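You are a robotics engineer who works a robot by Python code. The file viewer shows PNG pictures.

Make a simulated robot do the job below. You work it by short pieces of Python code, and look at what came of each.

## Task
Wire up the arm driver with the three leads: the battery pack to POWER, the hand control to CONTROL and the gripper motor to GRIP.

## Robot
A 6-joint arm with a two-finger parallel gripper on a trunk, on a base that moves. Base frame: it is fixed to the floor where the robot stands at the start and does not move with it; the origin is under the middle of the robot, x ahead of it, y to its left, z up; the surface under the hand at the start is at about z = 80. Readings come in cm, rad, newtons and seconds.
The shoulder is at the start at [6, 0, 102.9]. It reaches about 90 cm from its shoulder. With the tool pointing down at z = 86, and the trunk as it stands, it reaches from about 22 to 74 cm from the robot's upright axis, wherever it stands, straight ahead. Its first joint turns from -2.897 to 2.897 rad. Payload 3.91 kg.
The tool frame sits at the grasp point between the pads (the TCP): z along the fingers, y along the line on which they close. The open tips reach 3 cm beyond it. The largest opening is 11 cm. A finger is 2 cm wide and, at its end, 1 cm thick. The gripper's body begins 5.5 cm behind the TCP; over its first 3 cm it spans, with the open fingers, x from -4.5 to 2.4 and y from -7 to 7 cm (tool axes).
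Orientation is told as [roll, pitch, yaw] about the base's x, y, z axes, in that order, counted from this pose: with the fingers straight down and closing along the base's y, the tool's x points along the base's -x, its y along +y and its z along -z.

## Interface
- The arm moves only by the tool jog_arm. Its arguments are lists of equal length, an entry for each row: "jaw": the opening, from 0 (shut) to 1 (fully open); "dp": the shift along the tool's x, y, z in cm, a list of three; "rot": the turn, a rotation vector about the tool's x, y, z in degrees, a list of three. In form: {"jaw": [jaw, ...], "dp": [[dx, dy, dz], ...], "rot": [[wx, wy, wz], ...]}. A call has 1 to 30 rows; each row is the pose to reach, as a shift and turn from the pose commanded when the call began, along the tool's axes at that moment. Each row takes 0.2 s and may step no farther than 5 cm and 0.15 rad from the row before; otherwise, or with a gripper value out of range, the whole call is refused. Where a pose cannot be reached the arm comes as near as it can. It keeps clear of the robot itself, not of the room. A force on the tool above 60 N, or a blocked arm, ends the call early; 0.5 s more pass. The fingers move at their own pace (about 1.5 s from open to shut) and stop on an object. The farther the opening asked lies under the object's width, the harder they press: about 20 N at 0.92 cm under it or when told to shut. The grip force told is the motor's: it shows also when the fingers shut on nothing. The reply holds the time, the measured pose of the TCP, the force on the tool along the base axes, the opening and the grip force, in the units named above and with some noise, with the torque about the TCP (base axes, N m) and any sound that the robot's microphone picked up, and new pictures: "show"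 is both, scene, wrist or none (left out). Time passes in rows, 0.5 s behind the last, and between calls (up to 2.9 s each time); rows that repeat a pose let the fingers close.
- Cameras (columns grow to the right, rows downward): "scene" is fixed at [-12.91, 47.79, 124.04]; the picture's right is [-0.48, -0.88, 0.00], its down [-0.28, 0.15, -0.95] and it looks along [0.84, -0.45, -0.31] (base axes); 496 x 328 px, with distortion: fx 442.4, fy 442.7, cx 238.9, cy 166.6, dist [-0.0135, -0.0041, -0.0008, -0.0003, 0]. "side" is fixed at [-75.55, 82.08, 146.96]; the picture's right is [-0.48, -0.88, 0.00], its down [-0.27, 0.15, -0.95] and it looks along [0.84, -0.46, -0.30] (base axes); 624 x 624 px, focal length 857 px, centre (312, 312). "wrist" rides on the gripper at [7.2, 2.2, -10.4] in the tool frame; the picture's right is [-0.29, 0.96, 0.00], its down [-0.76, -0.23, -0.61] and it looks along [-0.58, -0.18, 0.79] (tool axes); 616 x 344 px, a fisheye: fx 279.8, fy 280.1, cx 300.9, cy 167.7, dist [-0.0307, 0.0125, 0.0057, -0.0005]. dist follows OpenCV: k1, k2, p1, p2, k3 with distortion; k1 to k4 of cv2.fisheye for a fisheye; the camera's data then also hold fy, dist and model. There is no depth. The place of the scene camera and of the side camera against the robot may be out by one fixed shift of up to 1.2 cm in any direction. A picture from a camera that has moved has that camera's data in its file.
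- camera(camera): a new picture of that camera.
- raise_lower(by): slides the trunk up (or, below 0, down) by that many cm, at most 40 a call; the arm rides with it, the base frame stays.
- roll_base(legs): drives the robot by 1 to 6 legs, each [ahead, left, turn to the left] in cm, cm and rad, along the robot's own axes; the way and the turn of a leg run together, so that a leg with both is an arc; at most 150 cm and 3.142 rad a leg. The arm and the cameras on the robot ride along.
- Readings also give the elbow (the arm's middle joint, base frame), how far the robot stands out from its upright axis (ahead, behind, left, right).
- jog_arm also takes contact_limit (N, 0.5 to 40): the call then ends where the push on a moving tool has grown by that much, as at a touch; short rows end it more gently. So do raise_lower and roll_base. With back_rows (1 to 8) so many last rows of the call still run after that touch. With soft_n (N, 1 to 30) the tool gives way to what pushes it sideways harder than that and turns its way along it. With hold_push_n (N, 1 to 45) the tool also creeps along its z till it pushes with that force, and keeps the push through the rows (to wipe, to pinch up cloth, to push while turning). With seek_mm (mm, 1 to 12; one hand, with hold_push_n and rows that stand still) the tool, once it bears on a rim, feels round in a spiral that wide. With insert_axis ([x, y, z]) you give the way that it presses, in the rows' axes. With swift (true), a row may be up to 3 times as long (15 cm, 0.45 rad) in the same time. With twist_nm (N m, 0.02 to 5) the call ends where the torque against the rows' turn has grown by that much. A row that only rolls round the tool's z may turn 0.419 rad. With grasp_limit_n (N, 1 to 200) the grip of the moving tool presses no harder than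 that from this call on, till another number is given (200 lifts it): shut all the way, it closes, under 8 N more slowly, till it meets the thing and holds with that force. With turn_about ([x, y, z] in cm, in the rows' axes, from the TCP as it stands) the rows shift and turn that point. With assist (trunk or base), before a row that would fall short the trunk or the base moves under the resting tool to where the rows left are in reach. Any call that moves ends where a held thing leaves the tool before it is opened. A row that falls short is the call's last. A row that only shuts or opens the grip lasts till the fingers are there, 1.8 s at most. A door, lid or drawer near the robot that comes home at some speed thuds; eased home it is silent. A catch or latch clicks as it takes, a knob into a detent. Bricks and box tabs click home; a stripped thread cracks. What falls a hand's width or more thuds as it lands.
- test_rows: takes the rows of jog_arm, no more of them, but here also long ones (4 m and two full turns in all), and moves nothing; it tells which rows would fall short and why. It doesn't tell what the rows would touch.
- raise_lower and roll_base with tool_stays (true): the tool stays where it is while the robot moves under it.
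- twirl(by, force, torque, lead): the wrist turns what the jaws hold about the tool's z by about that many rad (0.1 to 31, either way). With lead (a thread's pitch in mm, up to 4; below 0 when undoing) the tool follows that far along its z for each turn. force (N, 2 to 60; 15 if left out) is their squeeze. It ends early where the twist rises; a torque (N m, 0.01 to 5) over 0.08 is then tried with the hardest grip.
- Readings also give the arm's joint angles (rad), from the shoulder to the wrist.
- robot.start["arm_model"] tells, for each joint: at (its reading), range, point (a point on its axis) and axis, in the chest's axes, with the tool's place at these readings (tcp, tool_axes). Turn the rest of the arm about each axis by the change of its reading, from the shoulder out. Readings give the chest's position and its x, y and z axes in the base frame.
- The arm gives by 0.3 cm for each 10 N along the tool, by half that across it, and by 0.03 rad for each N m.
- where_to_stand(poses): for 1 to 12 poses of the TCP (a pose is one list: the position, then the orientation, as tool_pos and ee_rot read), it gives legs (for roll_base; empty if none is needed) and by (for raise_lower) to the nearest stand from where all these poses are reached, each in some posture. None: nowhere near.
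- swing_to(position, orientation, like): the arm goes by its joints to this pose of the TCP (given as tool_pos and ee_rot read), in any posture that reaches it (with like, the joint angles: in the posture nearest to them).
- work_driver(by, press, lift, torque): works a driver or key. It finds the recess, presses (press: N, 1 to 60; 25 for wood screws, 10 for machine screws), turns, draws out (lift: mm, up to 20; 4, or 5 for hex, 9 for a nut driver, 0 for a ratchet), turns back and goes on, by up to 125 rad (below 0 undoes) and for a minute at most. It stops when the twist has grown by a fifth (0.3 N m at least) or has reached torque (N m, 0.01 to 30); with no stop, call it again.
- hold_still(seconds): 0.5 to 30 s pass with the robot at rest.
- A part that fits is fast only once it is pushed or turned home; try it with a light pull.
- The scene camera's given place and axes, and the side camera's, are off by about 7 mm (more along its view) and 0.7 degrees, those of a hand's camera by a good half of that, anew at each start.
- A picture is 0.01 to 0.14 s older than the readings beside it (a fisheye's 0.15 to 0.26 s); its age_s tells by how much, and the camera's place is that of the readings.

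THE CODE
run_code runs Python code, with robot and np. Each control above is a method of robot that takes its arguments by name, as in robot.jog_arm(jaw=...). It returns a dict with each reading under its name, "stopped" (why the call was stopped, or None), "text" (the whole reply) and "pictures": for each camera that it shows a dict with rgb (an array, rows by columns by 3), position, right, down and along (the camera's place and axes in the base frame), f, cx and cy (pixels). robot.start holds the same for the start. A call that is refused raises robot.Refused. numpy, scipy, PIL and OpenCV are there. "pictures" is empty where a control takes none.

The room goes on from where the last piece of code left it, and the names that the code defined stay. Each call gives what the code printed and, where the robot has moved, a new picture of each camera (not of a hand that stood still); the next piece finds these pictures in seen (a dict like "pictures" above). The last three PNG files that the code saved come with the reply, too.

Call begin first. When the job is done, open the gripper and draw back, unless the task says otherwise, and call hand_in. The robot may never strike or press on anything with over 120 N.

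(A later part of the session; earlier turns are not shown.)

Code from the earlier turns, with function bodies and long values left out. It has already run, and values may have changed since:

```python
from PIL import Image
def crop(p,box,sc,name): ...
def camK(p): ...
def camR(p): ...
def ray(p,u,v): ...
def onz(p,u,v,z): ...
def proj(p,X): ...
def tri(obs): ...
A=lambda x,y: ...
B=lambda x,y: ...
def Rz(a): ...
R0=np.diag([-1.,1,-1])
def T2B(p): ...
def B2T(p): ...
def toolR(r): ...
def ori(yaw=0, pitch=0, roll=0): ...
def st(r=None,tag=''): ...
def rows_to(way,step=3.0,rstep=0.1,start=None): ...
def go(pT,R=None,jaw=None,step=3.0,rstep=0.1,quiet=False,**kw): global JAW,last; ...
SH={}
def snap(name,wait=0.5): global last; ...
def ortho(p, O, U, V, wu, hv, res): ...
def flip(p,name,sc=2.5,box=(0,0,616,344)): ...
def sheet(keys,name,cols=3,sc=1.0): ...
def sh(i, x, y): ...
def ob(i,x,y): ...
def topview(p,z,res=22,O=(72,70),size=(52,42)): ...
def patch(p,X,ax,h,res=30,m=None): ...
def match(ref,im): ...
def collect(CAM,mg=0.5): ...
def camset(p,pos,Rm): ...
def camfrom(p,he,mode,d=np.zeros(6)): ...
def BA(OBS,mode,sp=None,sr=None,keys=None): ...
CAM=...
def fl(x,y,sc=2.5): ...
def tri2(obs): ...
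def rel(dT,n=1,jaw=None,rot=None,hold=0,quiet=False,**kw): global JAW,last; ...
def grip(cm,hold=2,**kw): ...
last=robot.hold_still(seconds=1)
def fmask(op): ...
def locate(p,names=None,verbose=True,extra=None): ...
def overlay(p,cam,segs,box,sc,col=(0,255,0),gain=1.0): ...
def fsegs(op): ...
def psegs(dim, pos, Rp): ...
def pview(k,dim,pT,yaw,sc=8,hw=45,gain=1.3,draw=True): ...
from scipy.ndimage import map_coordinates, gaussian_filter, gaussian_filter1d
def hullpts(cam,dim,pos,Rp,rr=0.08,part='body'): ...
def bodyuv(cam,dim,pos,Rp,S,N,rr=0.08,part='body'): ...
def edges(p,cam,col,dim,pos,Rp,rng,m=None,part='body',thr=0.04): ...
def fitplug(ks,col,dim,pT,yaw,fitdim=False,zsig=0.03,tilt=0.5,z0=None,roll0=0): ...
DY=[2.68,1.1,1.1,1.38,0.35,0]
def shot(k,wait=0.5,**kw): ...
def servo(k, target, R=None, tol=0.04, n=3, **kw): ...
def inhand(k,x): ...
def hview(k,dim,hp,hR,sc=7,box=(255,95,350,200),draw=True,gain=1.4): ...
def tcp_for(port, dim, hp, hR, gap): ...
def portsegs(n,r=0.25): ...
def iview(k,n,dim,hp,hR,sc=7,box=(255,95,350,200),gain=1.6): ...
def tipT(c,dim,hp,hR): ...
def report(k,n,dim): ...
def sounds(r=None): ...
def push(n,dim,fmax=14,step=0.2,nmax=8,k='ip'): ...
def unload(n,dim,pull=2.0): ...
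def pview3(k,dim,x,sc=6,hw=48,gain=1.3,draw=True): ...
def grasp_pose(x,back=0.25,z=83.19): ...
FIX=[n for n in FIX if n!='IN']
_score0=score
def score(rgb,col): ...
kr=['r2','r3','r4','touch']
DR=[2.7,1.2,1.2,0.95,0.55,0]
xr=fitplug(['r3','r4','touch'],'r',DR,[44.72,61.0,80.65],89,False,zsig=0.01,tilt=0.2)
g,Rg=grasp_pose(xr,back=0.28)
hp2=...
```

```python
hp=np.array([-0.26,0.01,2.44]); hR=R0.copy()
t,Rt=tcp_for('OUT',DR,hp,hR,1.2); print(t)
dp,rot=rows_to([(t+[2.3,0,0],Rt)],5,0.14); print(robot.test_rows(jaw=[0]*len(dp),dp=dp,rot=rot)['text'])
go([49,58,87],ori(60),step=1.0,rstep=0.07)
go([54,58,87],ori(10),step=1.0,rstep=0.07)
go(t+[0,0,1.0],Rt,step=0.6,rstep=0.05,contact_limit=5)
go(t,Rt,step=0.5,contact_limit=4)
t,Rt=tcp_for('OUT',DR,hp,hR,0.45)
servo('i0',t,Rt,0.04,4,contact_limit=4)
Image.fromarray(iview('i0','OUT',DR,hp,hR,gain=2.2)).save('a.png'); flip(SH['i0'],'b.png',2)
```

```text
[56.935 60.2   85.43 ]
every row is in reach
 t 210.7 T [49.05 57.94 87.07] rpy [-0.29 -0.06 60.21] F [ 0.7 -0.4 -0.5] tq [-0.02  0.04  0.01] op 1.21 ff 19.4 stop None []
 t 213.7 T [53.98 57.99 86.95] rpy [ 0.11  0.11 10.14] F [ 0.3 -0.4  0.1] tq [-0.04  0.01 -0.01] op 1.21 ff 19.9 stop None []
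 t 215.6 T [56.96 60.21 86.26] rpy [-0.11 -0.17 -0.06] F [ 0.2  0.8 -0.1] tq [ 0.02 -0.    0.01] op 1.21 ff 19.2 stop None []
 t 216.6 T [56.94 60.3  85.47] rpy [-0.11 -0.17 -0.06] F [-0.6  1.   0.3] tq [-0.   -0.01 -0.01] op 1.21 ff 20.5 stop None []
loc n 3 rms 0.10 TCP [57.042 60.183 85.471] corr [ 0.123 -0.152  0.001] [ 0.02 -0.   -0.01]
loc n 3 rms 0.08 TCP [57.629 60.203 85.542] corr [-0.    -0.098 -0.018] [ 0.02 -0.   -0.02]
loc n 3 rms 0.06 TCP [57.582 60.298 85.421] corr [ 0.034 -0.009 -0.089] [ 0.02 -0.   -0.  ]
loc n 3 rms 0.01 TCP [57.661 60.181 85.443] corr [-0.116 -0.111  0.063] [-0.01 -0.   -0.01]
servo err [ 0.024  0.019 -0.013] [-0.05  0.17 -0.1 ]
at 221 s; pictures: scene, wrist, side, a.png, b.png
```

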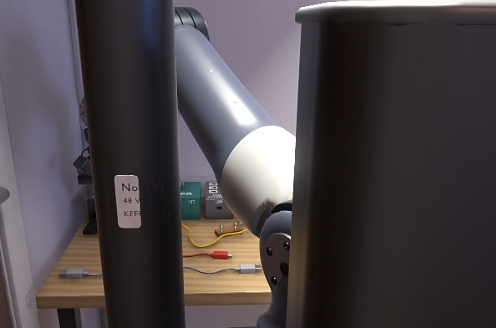

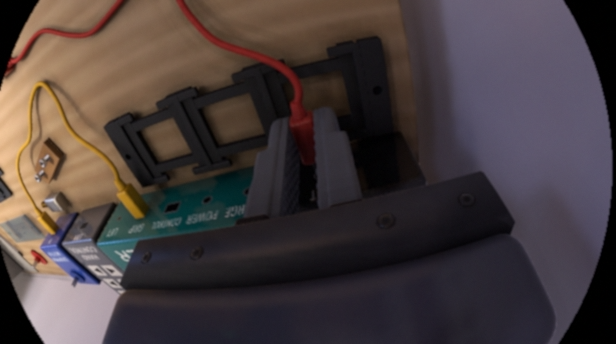

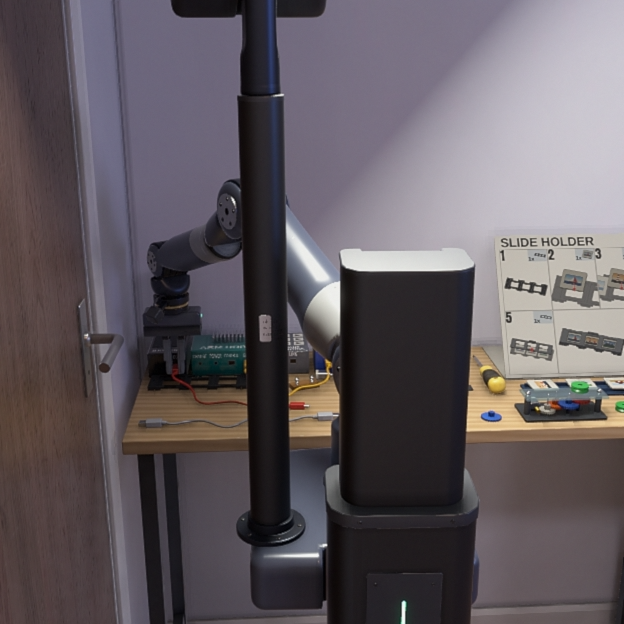

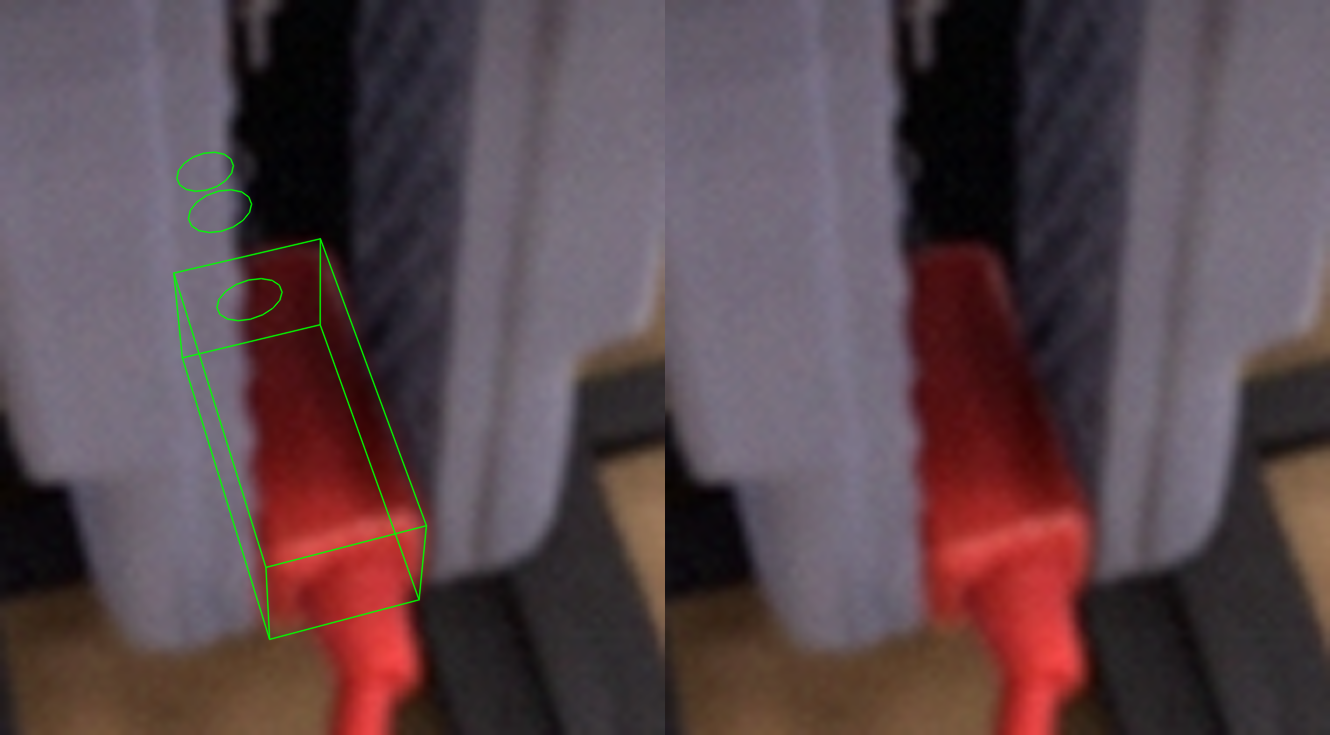

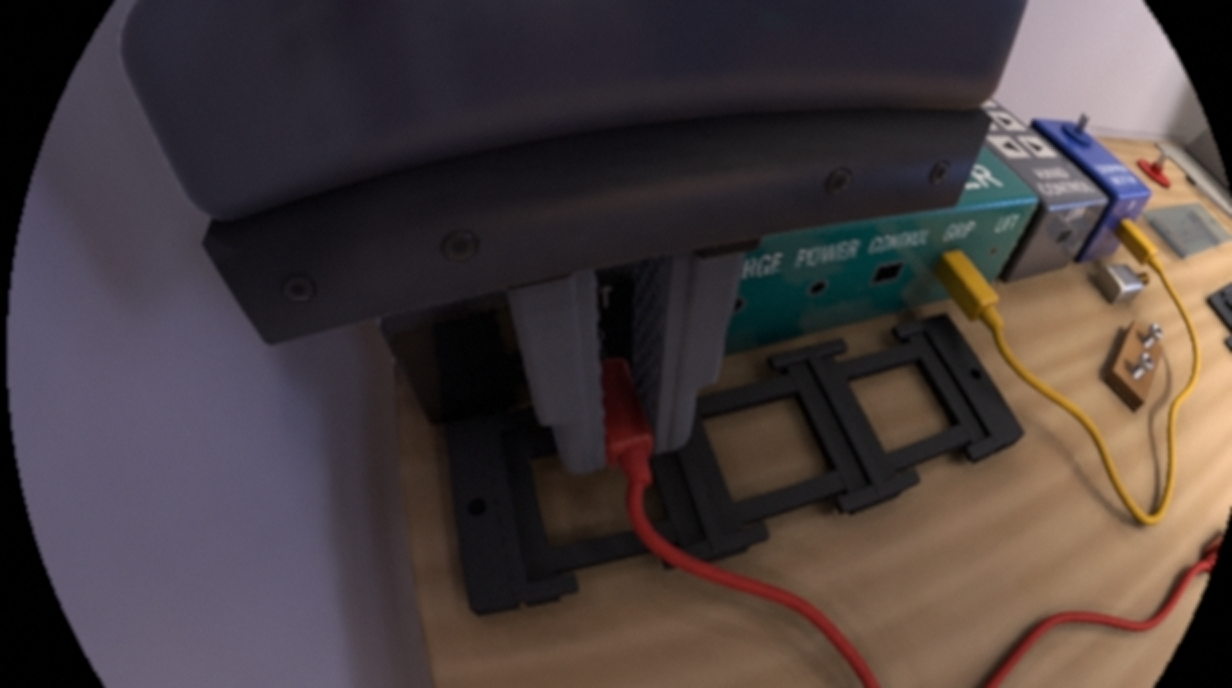

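```python
rel([0.9,0,0],9,contact_limit=5); sounds()
report('i1','OUT',DR)
```

```text
t 223.5 T [58.4  60.14 85.42] rpy [-0.06  0.11  0.11] F [1.5 1.1 0.2] tq [ 0.03 -0.01  0.03] op 1.21 ff 20.1 stop stopped in row 9: the force on the tool changed by as much as was asked; the commanded pose now lies on the row's line, as far along as the tool got []
>> stopped in row 9: the force on the tool changed by as much as was asked; the commanded pose now lies on the row's line, as far along as the tool got
loc n 6 rms 0.09 TCP [58.425 60.146 85.424] corr [0.027 0.008 0.004] [ 0.   -0.   -0.02]
tip-port [ 0.285 -0.052 -0.011] meanF [ 0.5  0.7 -0.3] tq [ 0.03 -0.05  0.03]
at 224 s; pictures: scene, wrist, side
```

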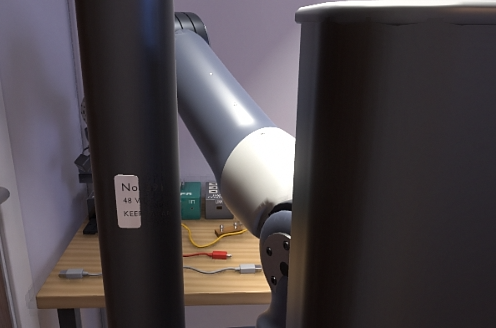

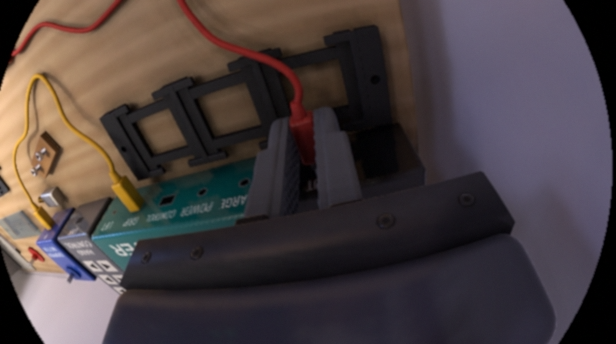

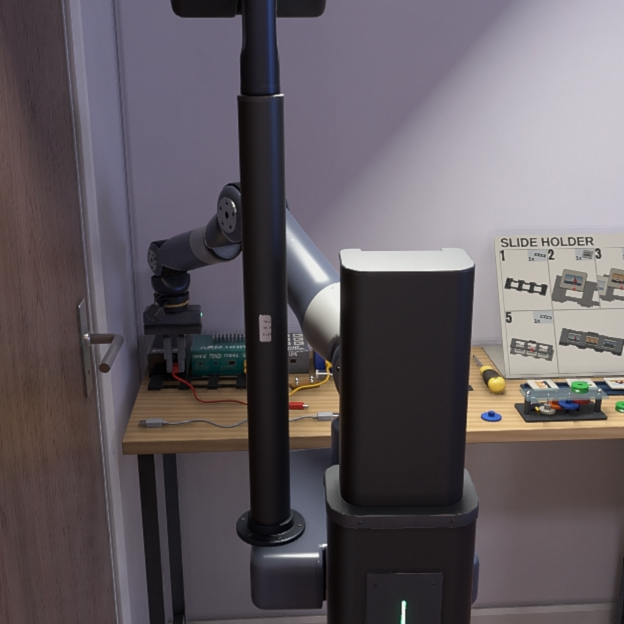

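```python
rel([0.2,0.02,0.0],2,hold=2); sounds(); report('i1','OUT',DR)
push('OUT',DR,fmax=14)
Image.fromarray(iview('ip','OUT',DR,hp,hR,gain=2.2)).save('a.png')
```

```text
t 224.9 T [58.42 60.15 85.43] rpy [-0.11  0.4  -0.  ] F [-4.8 -1.9  1.9] tq [-0.04  0.06 -0.04] op 1.21 ff 20.0 stop None []
loc n 6 rms 0.08 TCP [58.426 60.176 85.471] corr [0.001 0.026 0.041] [-0.01 -0.   -0.  ]
tip-port [ 0.274 -0.029  0.023] meanF [-4.6 -1.   1.9] tq [-0.04  0.06 -0.01]
loc n 6 rms 0.12 TCP [58.492 60.152 85.449] corr [ 0.065 -0.088  0.049] [ 0.02 -0.01 -0.04]
tip-port [ 0.335 -0.044 -0.003] meanF [-7.1  0.2  1.5] tq [0.05 0.15 0.07]
loc n 6 rms 0.14 TCP [58.575 60.186 85.494] corr [ 0.012 -0.073 -0.136] [ 0.06 -0.   -0.06]
tip-port [ 0.403 -0.009  0.026] meanF [-9.6  0.2  1.7] tq [0.06 0.17 0.02]
loc n 6 rms 0.10 TCP [58.831 60.185 85.47 ] corr [ 0.07 -0.   -0.09] [ 0.02 -0.   -0.01]
tip-port [ 0.669 -0.015  0.012] meanF [-8.1  1.   1.8] tq [0.02 0.16 0.04]
>> heard: snap
loc n 6 rms 0.11 TCP [59.033 60.162 85.444] corr [ 0.127 -0.046 -0.036] [ 0.04 -0.   -0.03]
tip-port [ 0.874 -0.038 -0.012] meanF [-8.3  0.3  3.4] tq [0.01 0.09 0.03]
loc n 6 rms 0.12 TCP [59.041 60.176 85.464] corr [ 0.126 -0.036 -0.026] [ 0.03 -0.   -0.03]
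tip-port [ 0.864 -0.026 -0.009] meanF [-14.1  -0.5   1.9] tq [-0.06  0.2  -0.05]
at 233 s; pictures: scene, wrist, side, a.png
```

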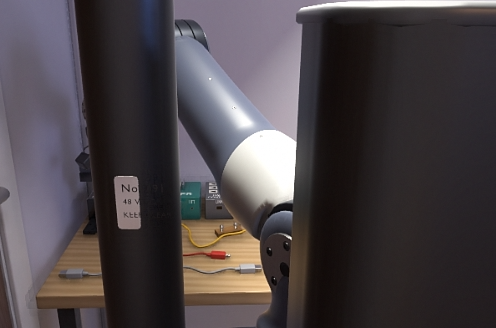

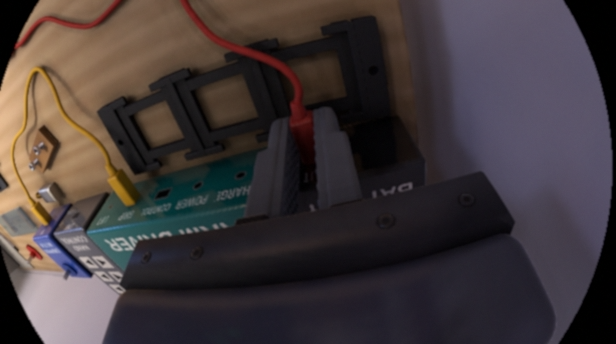

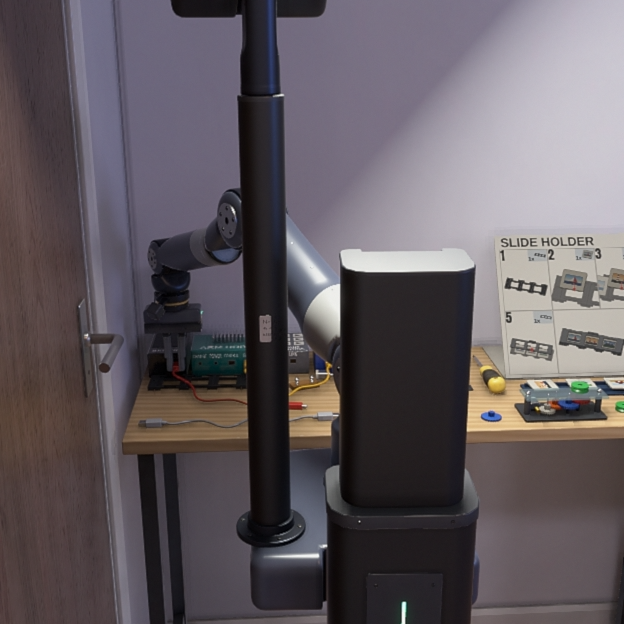

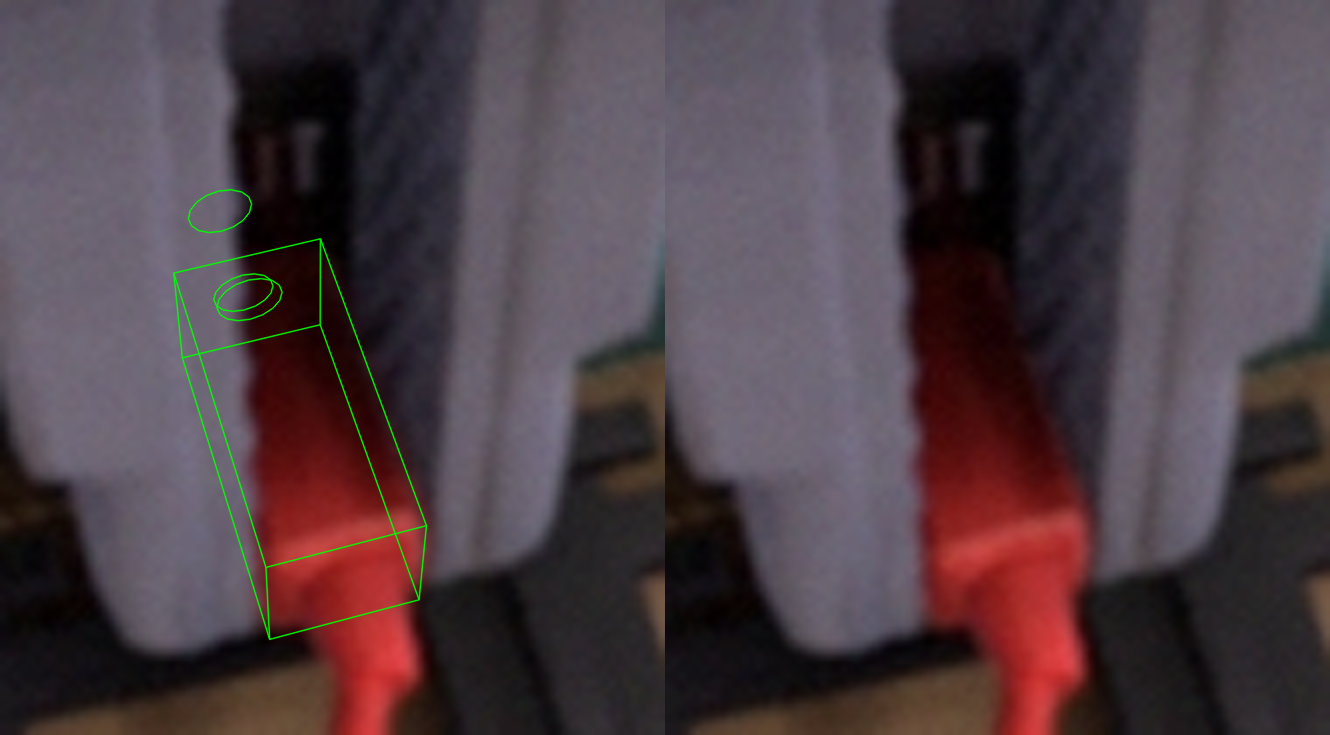

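```python
unload('OUT',DR)
rel([0.05,0,0],1,hold=1,quiet=True)
grip(2.1,hold=3); sounds(); shot('r0')
rel([-0.2,0,4],6,contact_limit=5); shot('r1')
FIX=[n for n in FIX if n!='OUT']
go([47,42,96],ori(0,-5),jaw=1); grip(11); shot('o3')
flip(SH['o3'],'a.png',2.5)
Image.fromarray(topview(CAM['o3'],80.6,25,(64,68),(48,32))).save('b.png')
```

```text
loc n 6 rms 0.15 TCP [59.023 60.165 85.431] corr [ 0.118 -0.043 -0.049] [ 0.06 -0.   -0.05]
tip-port [ 0.861 -0.037 -0.027] meanF [-6.6  0.5  1.6] tq [-0.01  0.13  0.  ]
loc n 6 rms 0.09 TCP [59.006 60.172 85.447] corr [ 0.123 -0.036 -0.023] [ 0.02 -0.   -0.02]
tip-port [ 0.866 -0.025  0.012] meanF [0.4 0.7 0.1] tq [0.01 0.02 0.05]
loc n 6 rms 0.08 TCP [59.027 60.167 85.438] corr [ 0.144 -0.041 -0.022] [ 0.01 -0.    0.01]
tip-port [ 0.887 -0.035  0.003] meanF [0.5 0.5 0. ] tq [-0.01 -0.05  0.01]
loc n 6 rms 0.10 TCP [59.011 60.162 85.412] corr [ 0.137 -0.042 -0.048] [ 0.03 -0.   -0.01]
tip-port [ 0.881 -0.04  -0.013] meanF [ 3.2  0.6 -0.1] tq [ 0.01 -0.07  0.05]
 t 240.7 T [58.87 60.19 85.44] rpy [-0.23  0.    0.05] F [-0.3 -0.9 -0.2] tq [-0.   -0.01  0.01] op 2.07 ff 0.1 stop None []
loc n 6 rms 0.10 TCP [59.013 60.139 85.386] corr [ 0.144 -0.052 -0.064] [ 0.02 -0.   -0.01]
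 t 243.2 T [58.66 60.21 89.5 ] rpy [-0.23  0.    0.05] F [ 0.6 -0.1 -0.3] tq [ 0.01  0.02 -0.03] op 2.07 ff 0.0 stop None []
loc n 8 rms 0.16 TCP [58.769 60.183 89.422] corr [ 0.096 -0.027 -0.068] [ 0.01 -0.    0.02]
 t 246.4 T [47.06 41.9  95.7 ] rpy [0.29 4.64 0.23] F [-0.2 -0.4  0.4] tq [-0.02 -0.02  0.01] op 10.98 ff 0.2 stop None []
 t 247.1 T [47.05 41.9  95.7 ] rpy [0.29 4.64 0.23] F [0.1 0.5 0.6] tq [0.02 0.01 0.  ] op 10.98 ff 0.1 stop None []
few landmarks []
at 248 s; pictures: scene, wrist, side, a.png, b.png
```

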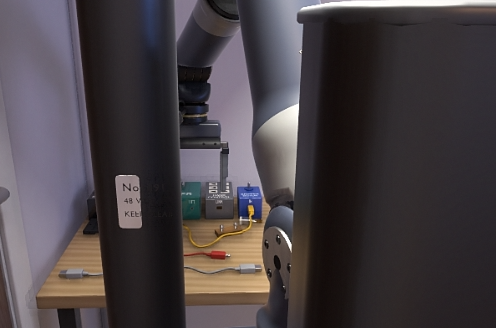

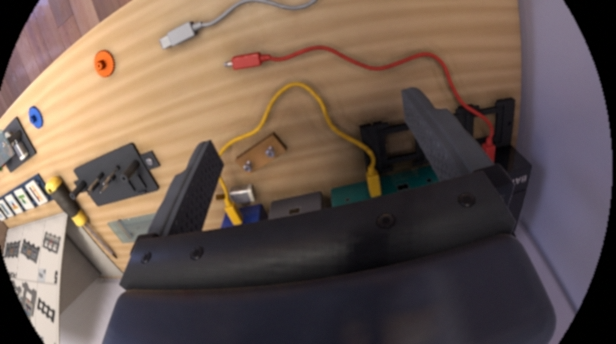

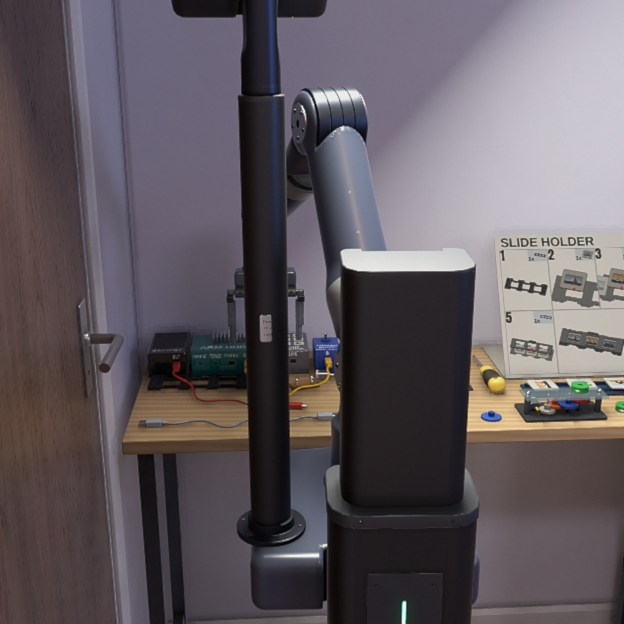

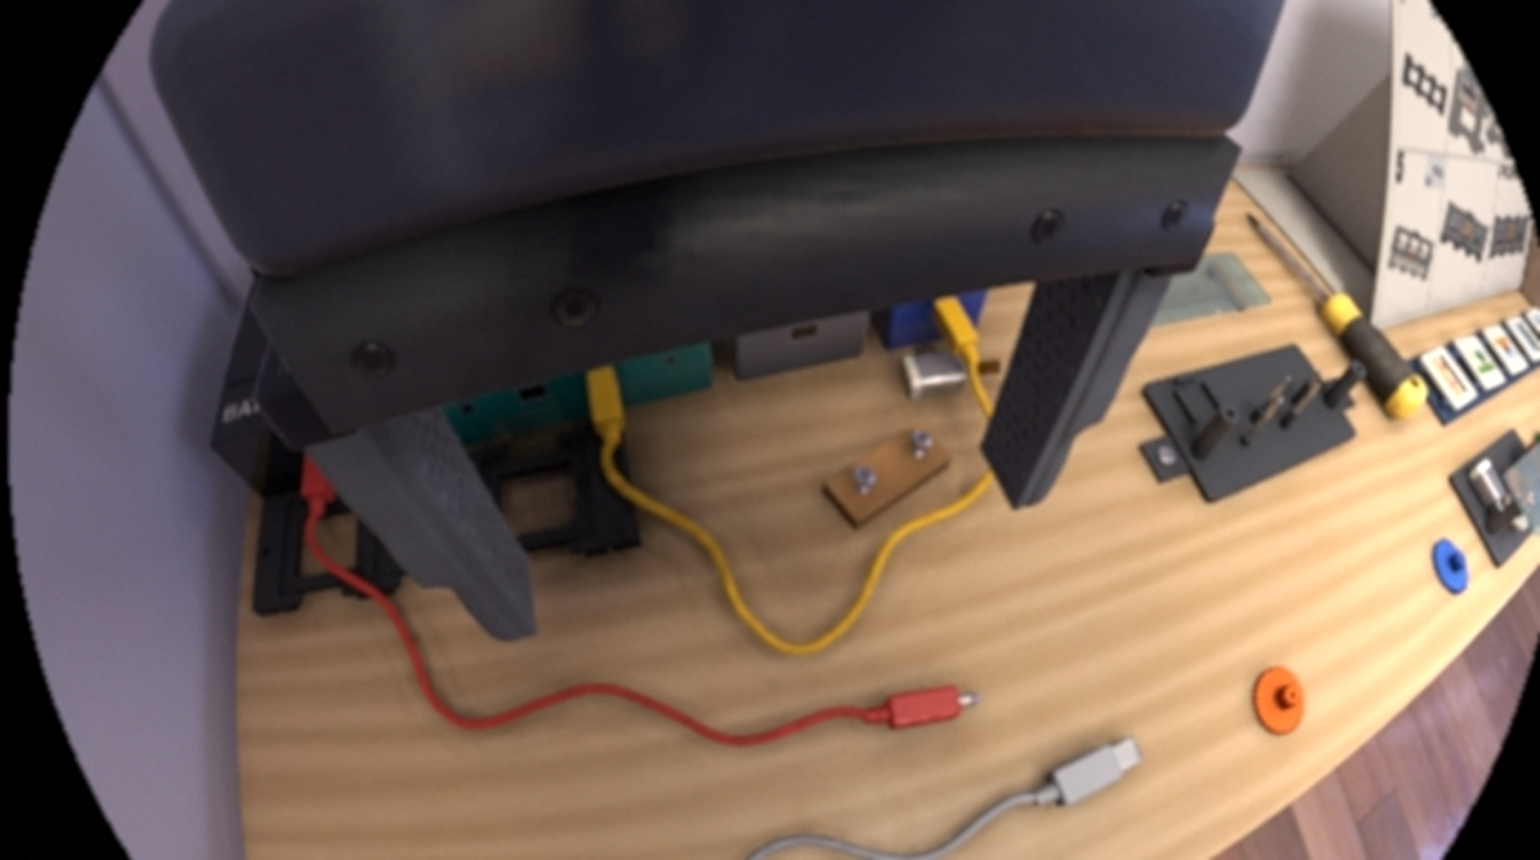

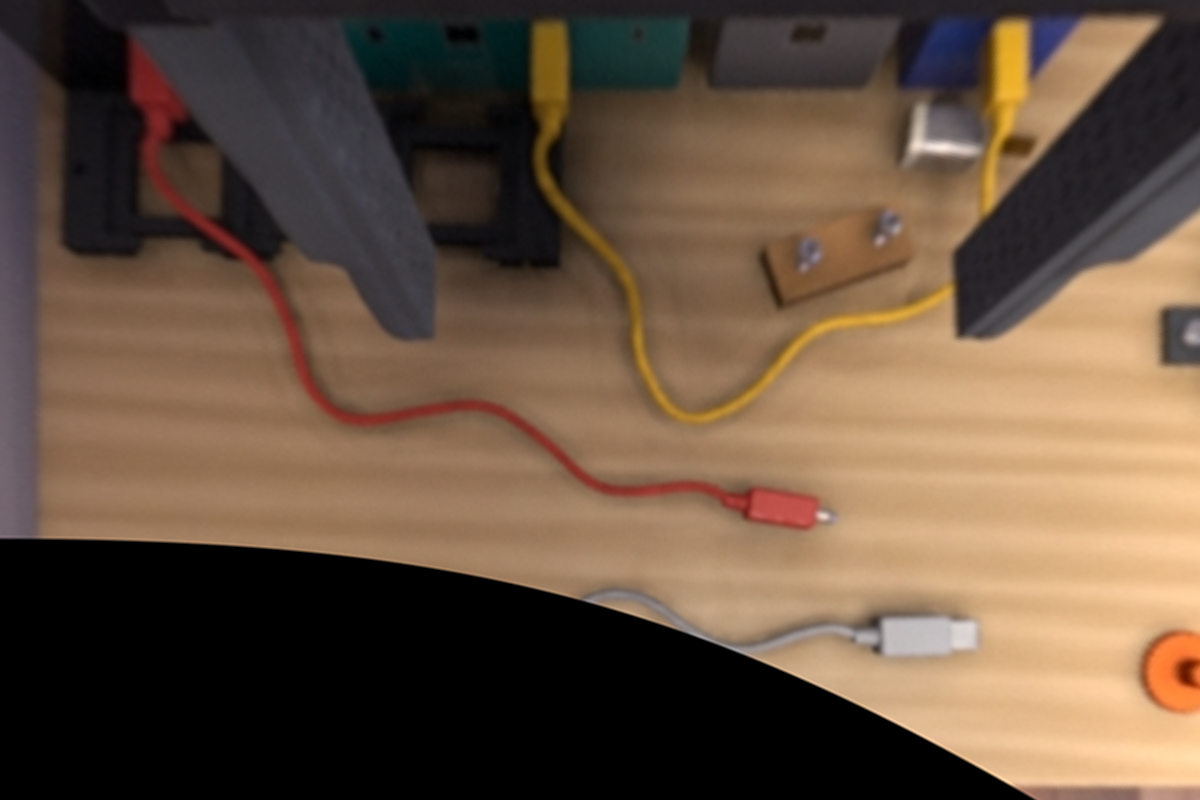

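```python
FIX2=FIX+['h1','c7','c9','c10']
go([46,38,89],ori(-10,15),jaw=8/11); shot('r5',names=FIX2)
go([44,37.5,88],ori(-55)); shot('r6',names=FIX2)
go([43.6,37,86.5],ori(-100),jaw=3/11); grip(3); shot('r7',names=FIX2)
kr=['r5','r6','r7']
xr=fitplug(kr,'r',DR,[43.6,36.7,80.65],-100,False,zsig=0.05,tilt=5)
Image.fromarray(np.vstack([np.hstack([pview3(k,DR,xr,6,40,draw=d,gain=1.2) for k in kr]) for d in(0,1)])).save('a.png')
```

```text
t 248.9 T [45.96 38.05 89.17] rpy [ -0.17 -14.84 -10.26] F [-0.1 -0.6 -0.4] tq [-0.02  0.04 -0.02] op 7.98 ff 0.1 stop None []
loc n 4 rms 0.17 TCP [46.008 38.033 89.152] corr [ 0.048 -0.008 -0.008] [-0.02 -0.01  0.  ]
 t 251.5 T [44.12 37.57 87.94] rpy [  0.4    0.06 -54.84] F [-0.5 -0.  -0.1] tq [0.03 0.03 0.03] op 7.98 ff 0.0 stop None []
loc n 6 rms 0.07 TCP [44.079 37.508 87.974] corr [-0.015 -0.068  0.004] [ 0.   -0.01 -0.02]
 t 254.2 T [43.61 36.87 86.56] rpy [   0.     -0.11 -100.04] F [-0.2  1.1 -0.1] tq [-0.   -0.01  0.  ] op 2.93 ff 0.1 stop None []
 t 254.9 T [43.52 36.81 86.63] rpy [   0.     -0.11 -100.04] F [-0.4 -0.4  0.3] tq [-0.01 -0.02 -0.01] op 2.93 ff 0.1 stop None []
loc n 3 rms 0.09 TCP [43.52  36.87  86.593] corr [ 0.     0.055 -0.037] [-0.    0.01  0.02]
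plug [43.65  36.943 80.651] ypr [-99.4   2.3  -0.3] dim [2.699 1.146 1.198] n [58, 51, 56] med px 0.27
at 255 s; pictures: scene, wrist, side, a.png
```

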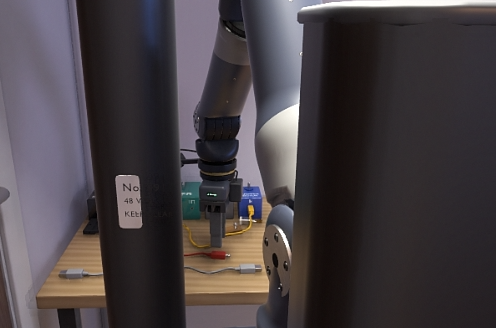

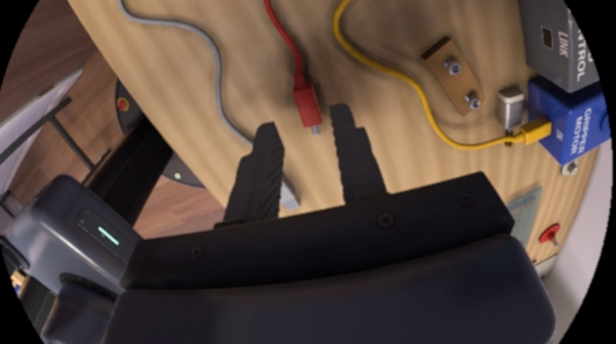

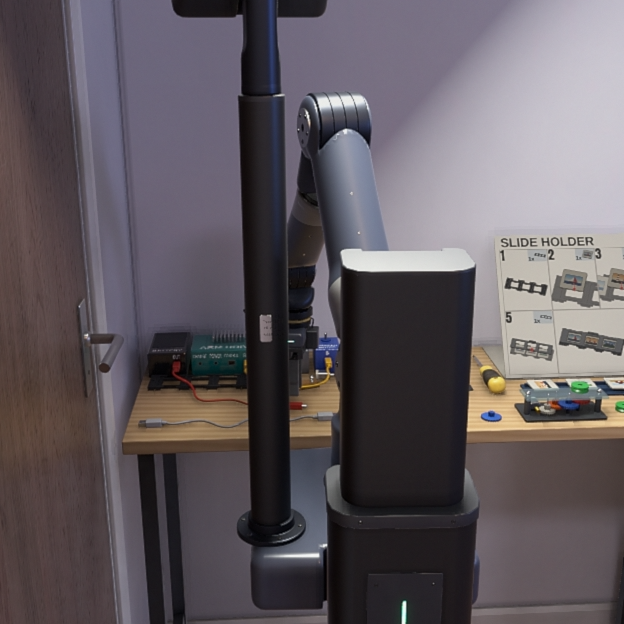

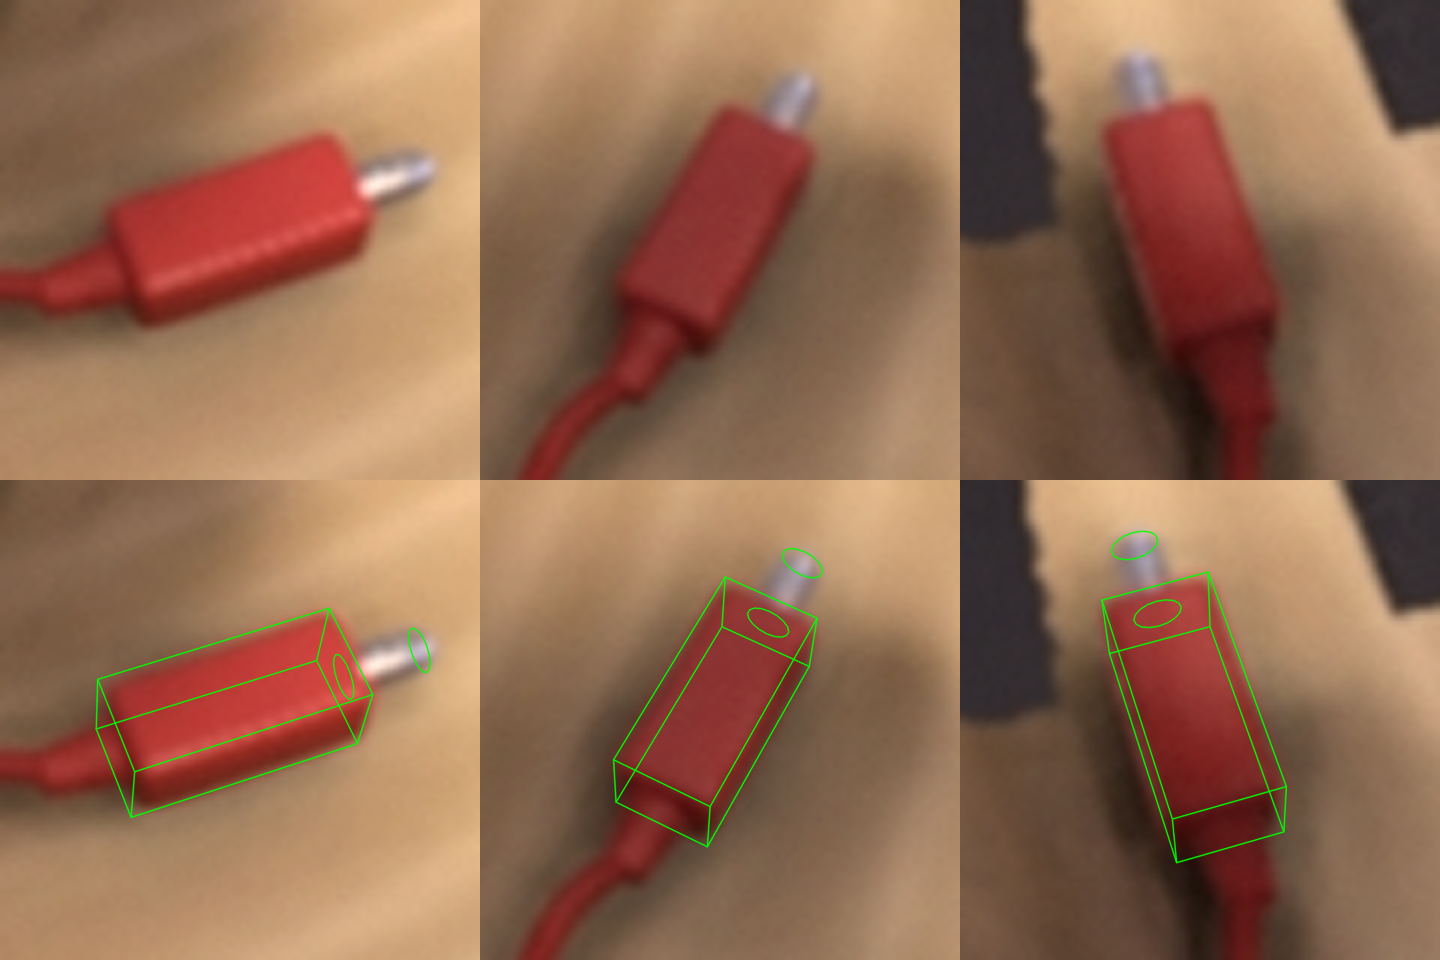

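```python
DR=[2.6,1.2,1.2,0.95,0.55,0]
xr=fitplug(kr,'r',DR,[43.65,36.9,80.65],-99.4,False,zsig=0.003,tilt=0.1); xr[2]=80.65
def pick(x,dim,back,op,names):
    global hp,hp2
    g,Rg=grasp_pose(x,back=back)
    go(g+[0,0,1.6],Rg,jaw=op/11); servo('g0',g+[0,0,1.6],Rg,0.08,2,)
    rel([0,0,-1.6],6,contact_limit=4); stp=last['stopped']; shot('g1',names=names)
    if stp: return False
    grip(0,hold=3); shot('g2',names=names)
    hp2,hR2=inhand('g2',x); print(hp2, inhand('g1',x)[0])
    hp=np.array([hp2[0],0.01,hp2[2]])
    rel([0,0,3],5); shot('g3',names=names)
    Image.fromarray(np.hstack([hview('g1',dim,*inhand('g1',x)),hview('g2',dim,hp,R0),hview('g3',dim,hp,R0)])).save('a.png')
SH['redL']=SH['i0']
FIX0=list(FIX); FIX=FIX2
pick(xr,DR,0.3,2.8,FIX2)
FIX=FIX0
```

```text
plug [43.644 36.904 80.65 ] ypr [-99.5   0.   -0. ] dim [2.6   1.146 1.198] n [55, 50, 54] med px 0.27
 t 256.2 T [43.81 37.24 84.68] rpy [ -0.23  -0.46 -99.87] F [ 0.7  0.6 -0.4] tq [ 0.   -0.01 -0.03] op 2.84 ff 0.0 stop None []
few landmarks ['lIN']
few landmarks ['lIN']
few landmarks ['lIN']
servo err [ 0.144 -0.118  0.03 ] [-0.14  0.2   0.28]
 t 260.4 T [43.57 37.26 83.32] rpy [  0.17   0.17 -99.81] F [-0.6  0.4 -0.1] tq [-0.04 -0.02  0.01] op 2.84 ff 0.1 stop None []
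few landmarks ['lIN']
 t 262.3 T [43.53 37.17 83.25] rpy [  0.17   0.06 -99.81] F [ 0.8 -0.3  1.3] tq [ 0.   -0.01  0.02] op 1.2 ff 20.6 stop None []
few landmarks ['lIN']
[-0.247  0.149  2.6  ] [-0.336  0.134  2.699]
 t 264.2 T [43.63 37.19 86.04] rpy [  0.17   0.06 -99.81] F [-0.3 -0.9  0.4] tq [-0.04  0.01  0.01] op 1.2 ff 19.9 stop None []
loc n 2 rms 0.03 TCP [43.596 37.154 86.067] corr [-0.061 -0.032  0.037] [-0.   -0.   -0.01]
at 265 s; pictures: scene, wrist, side, a.png
```

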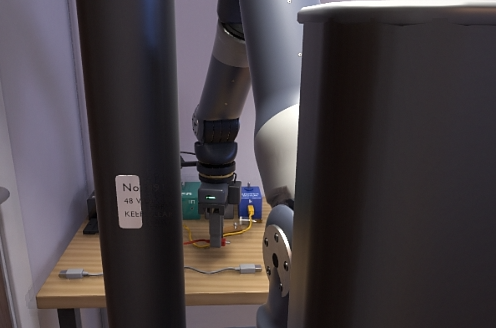

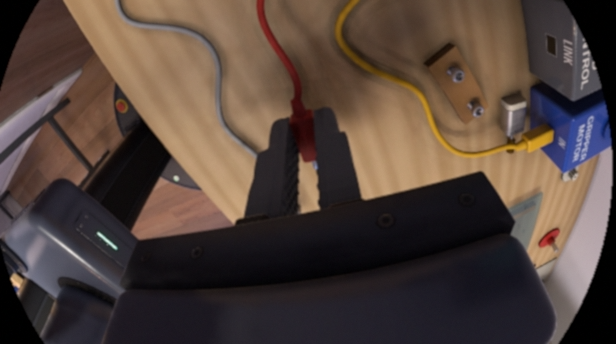

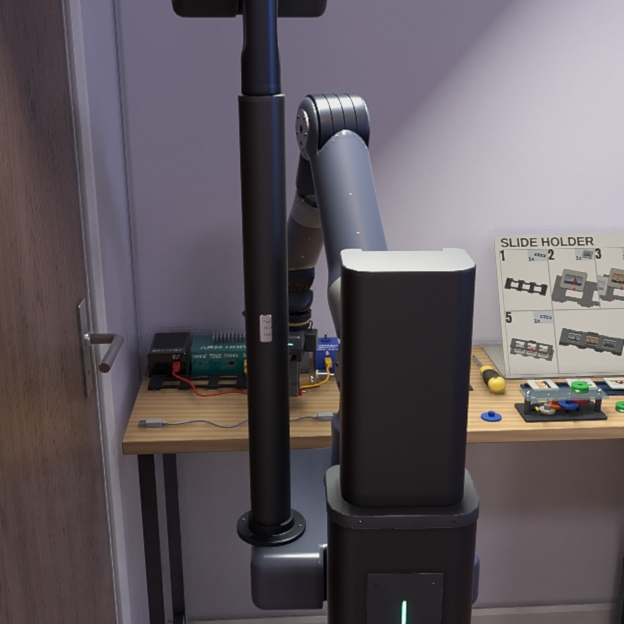

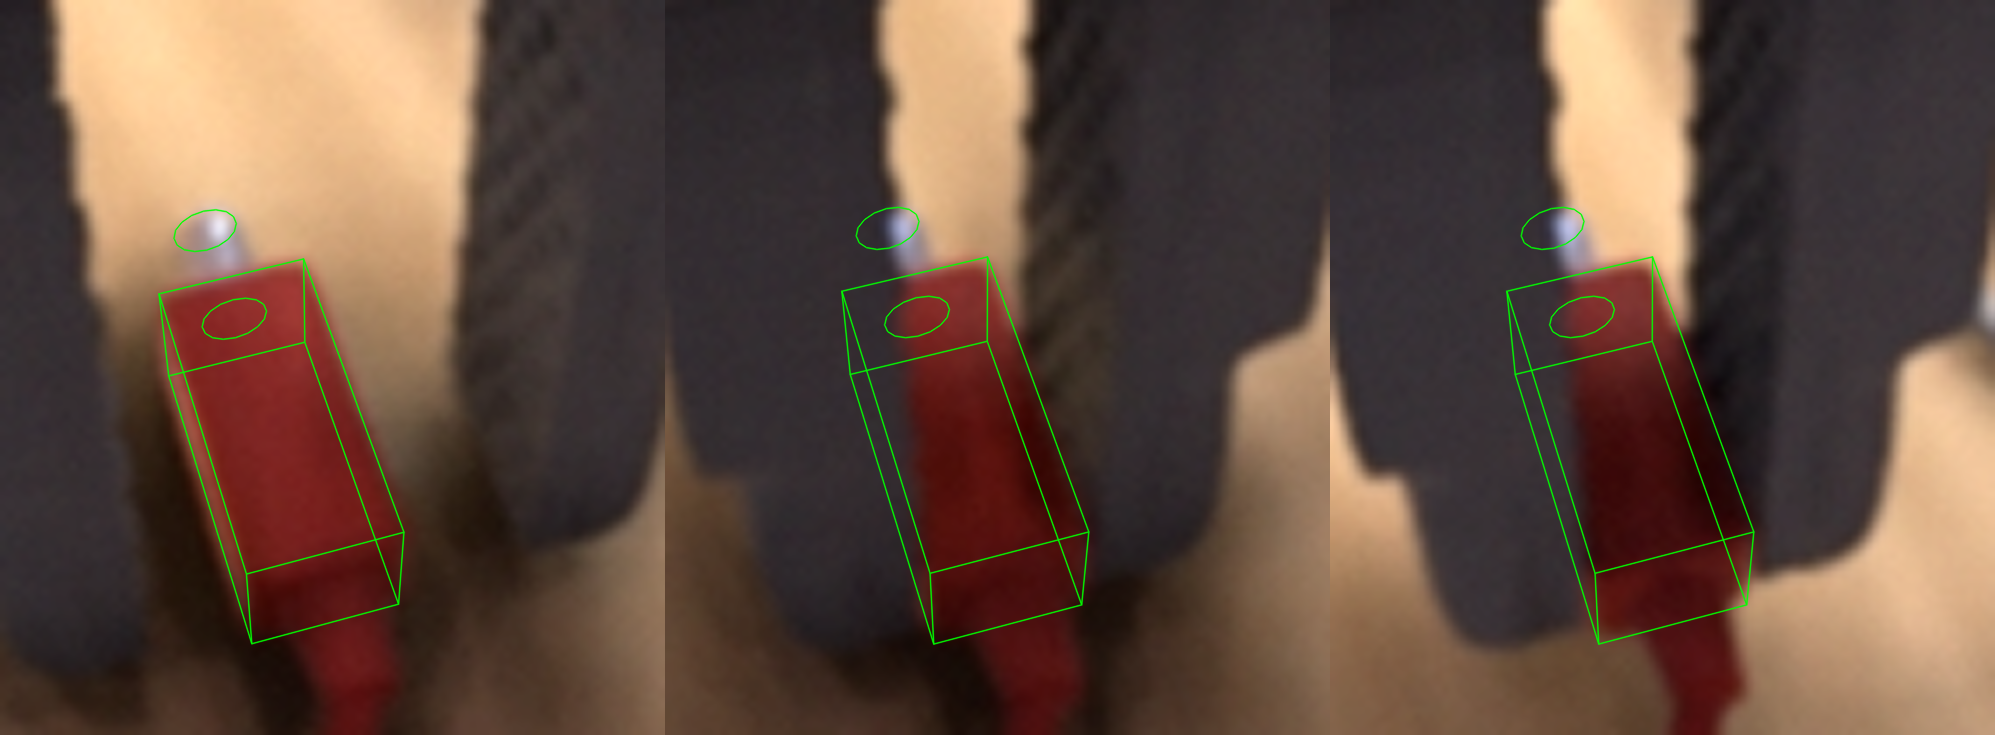

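```python
hp=np.array([-0.265,0.01,2.60]); hR=R0.copy()
t,Rt=tcp_for('POWER',DR,hp,hR,1.3); print(t)
go([45.5,39.5,88.5],ori(-80),step=1.0,rstep=0.07)
go([51,46,89],ori(-40),step=1.0,rstep=0.07)
go(t+[-0.5,0,2.5],Rt,step=1.0,rstep=0.07)
go(t,Rt,step=0.5,contact_limit=4)
t,Rt=tcp_for('POWER',DR,hp,hR,0.45)
servo('i0',t,Rt,0.04,4,contact_limit=4)
Image.fromarray(iview('i0','POWER',DR,hp,hR,gain=2.0)).save('a.png'); flip(SH['i0'],'b.png',2)
```

```text
[56.88  52.285 85.6  ]
 t 266.1 T [45.46 39.48 88.64] rpy [  0.     0.23 -80.05] F [-0.   0.1  1.5] tq [0.01 0.   0.  ] op 1.2 ff 20.1 stop None []
 t 268.4 T [51.07 46.14 88.95] rpy [ -0.11  -0.29 -39.65] F [-0.1 -0.   0.5] tq [-0.03  0.01 -0.06] op 1.21 ff 19.8 stop None []
 t 271.0 T [56.34 52.1  88.18] rpy [ 0.29  0.17 -0.35] F [-0.5 -0.2 -0.6] tq [0.03 0.05 0.  ] op 1.21 ff 20.0 stop None []
 t 272.6 T [56.8  52.42 85.5 ] rpy [ 0.06 -0.11  0.17] F [ 0.3 -0.5 -0.3] tq [ 0.01 -0.05 -0.03] op 1.21 ff 19.7 stop None []
loc n 2 rms 0.11 TCP [56.857 52.377 85.478] corr [ 0.065 -0.057 -0.042] [0.02 0.   0.01]
loc n 5 rms 0.14 TCP [57.71  52.32  85.571] corr [-0.042 -0.062 -0.039] [ 0.02  0.   -0.  ]
servo err [ 0.02  -0.035  0.029] [-0.08  0.17 -0.16]
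at 274 s; pictures: scene, wrist, side, a.png, b.png
```

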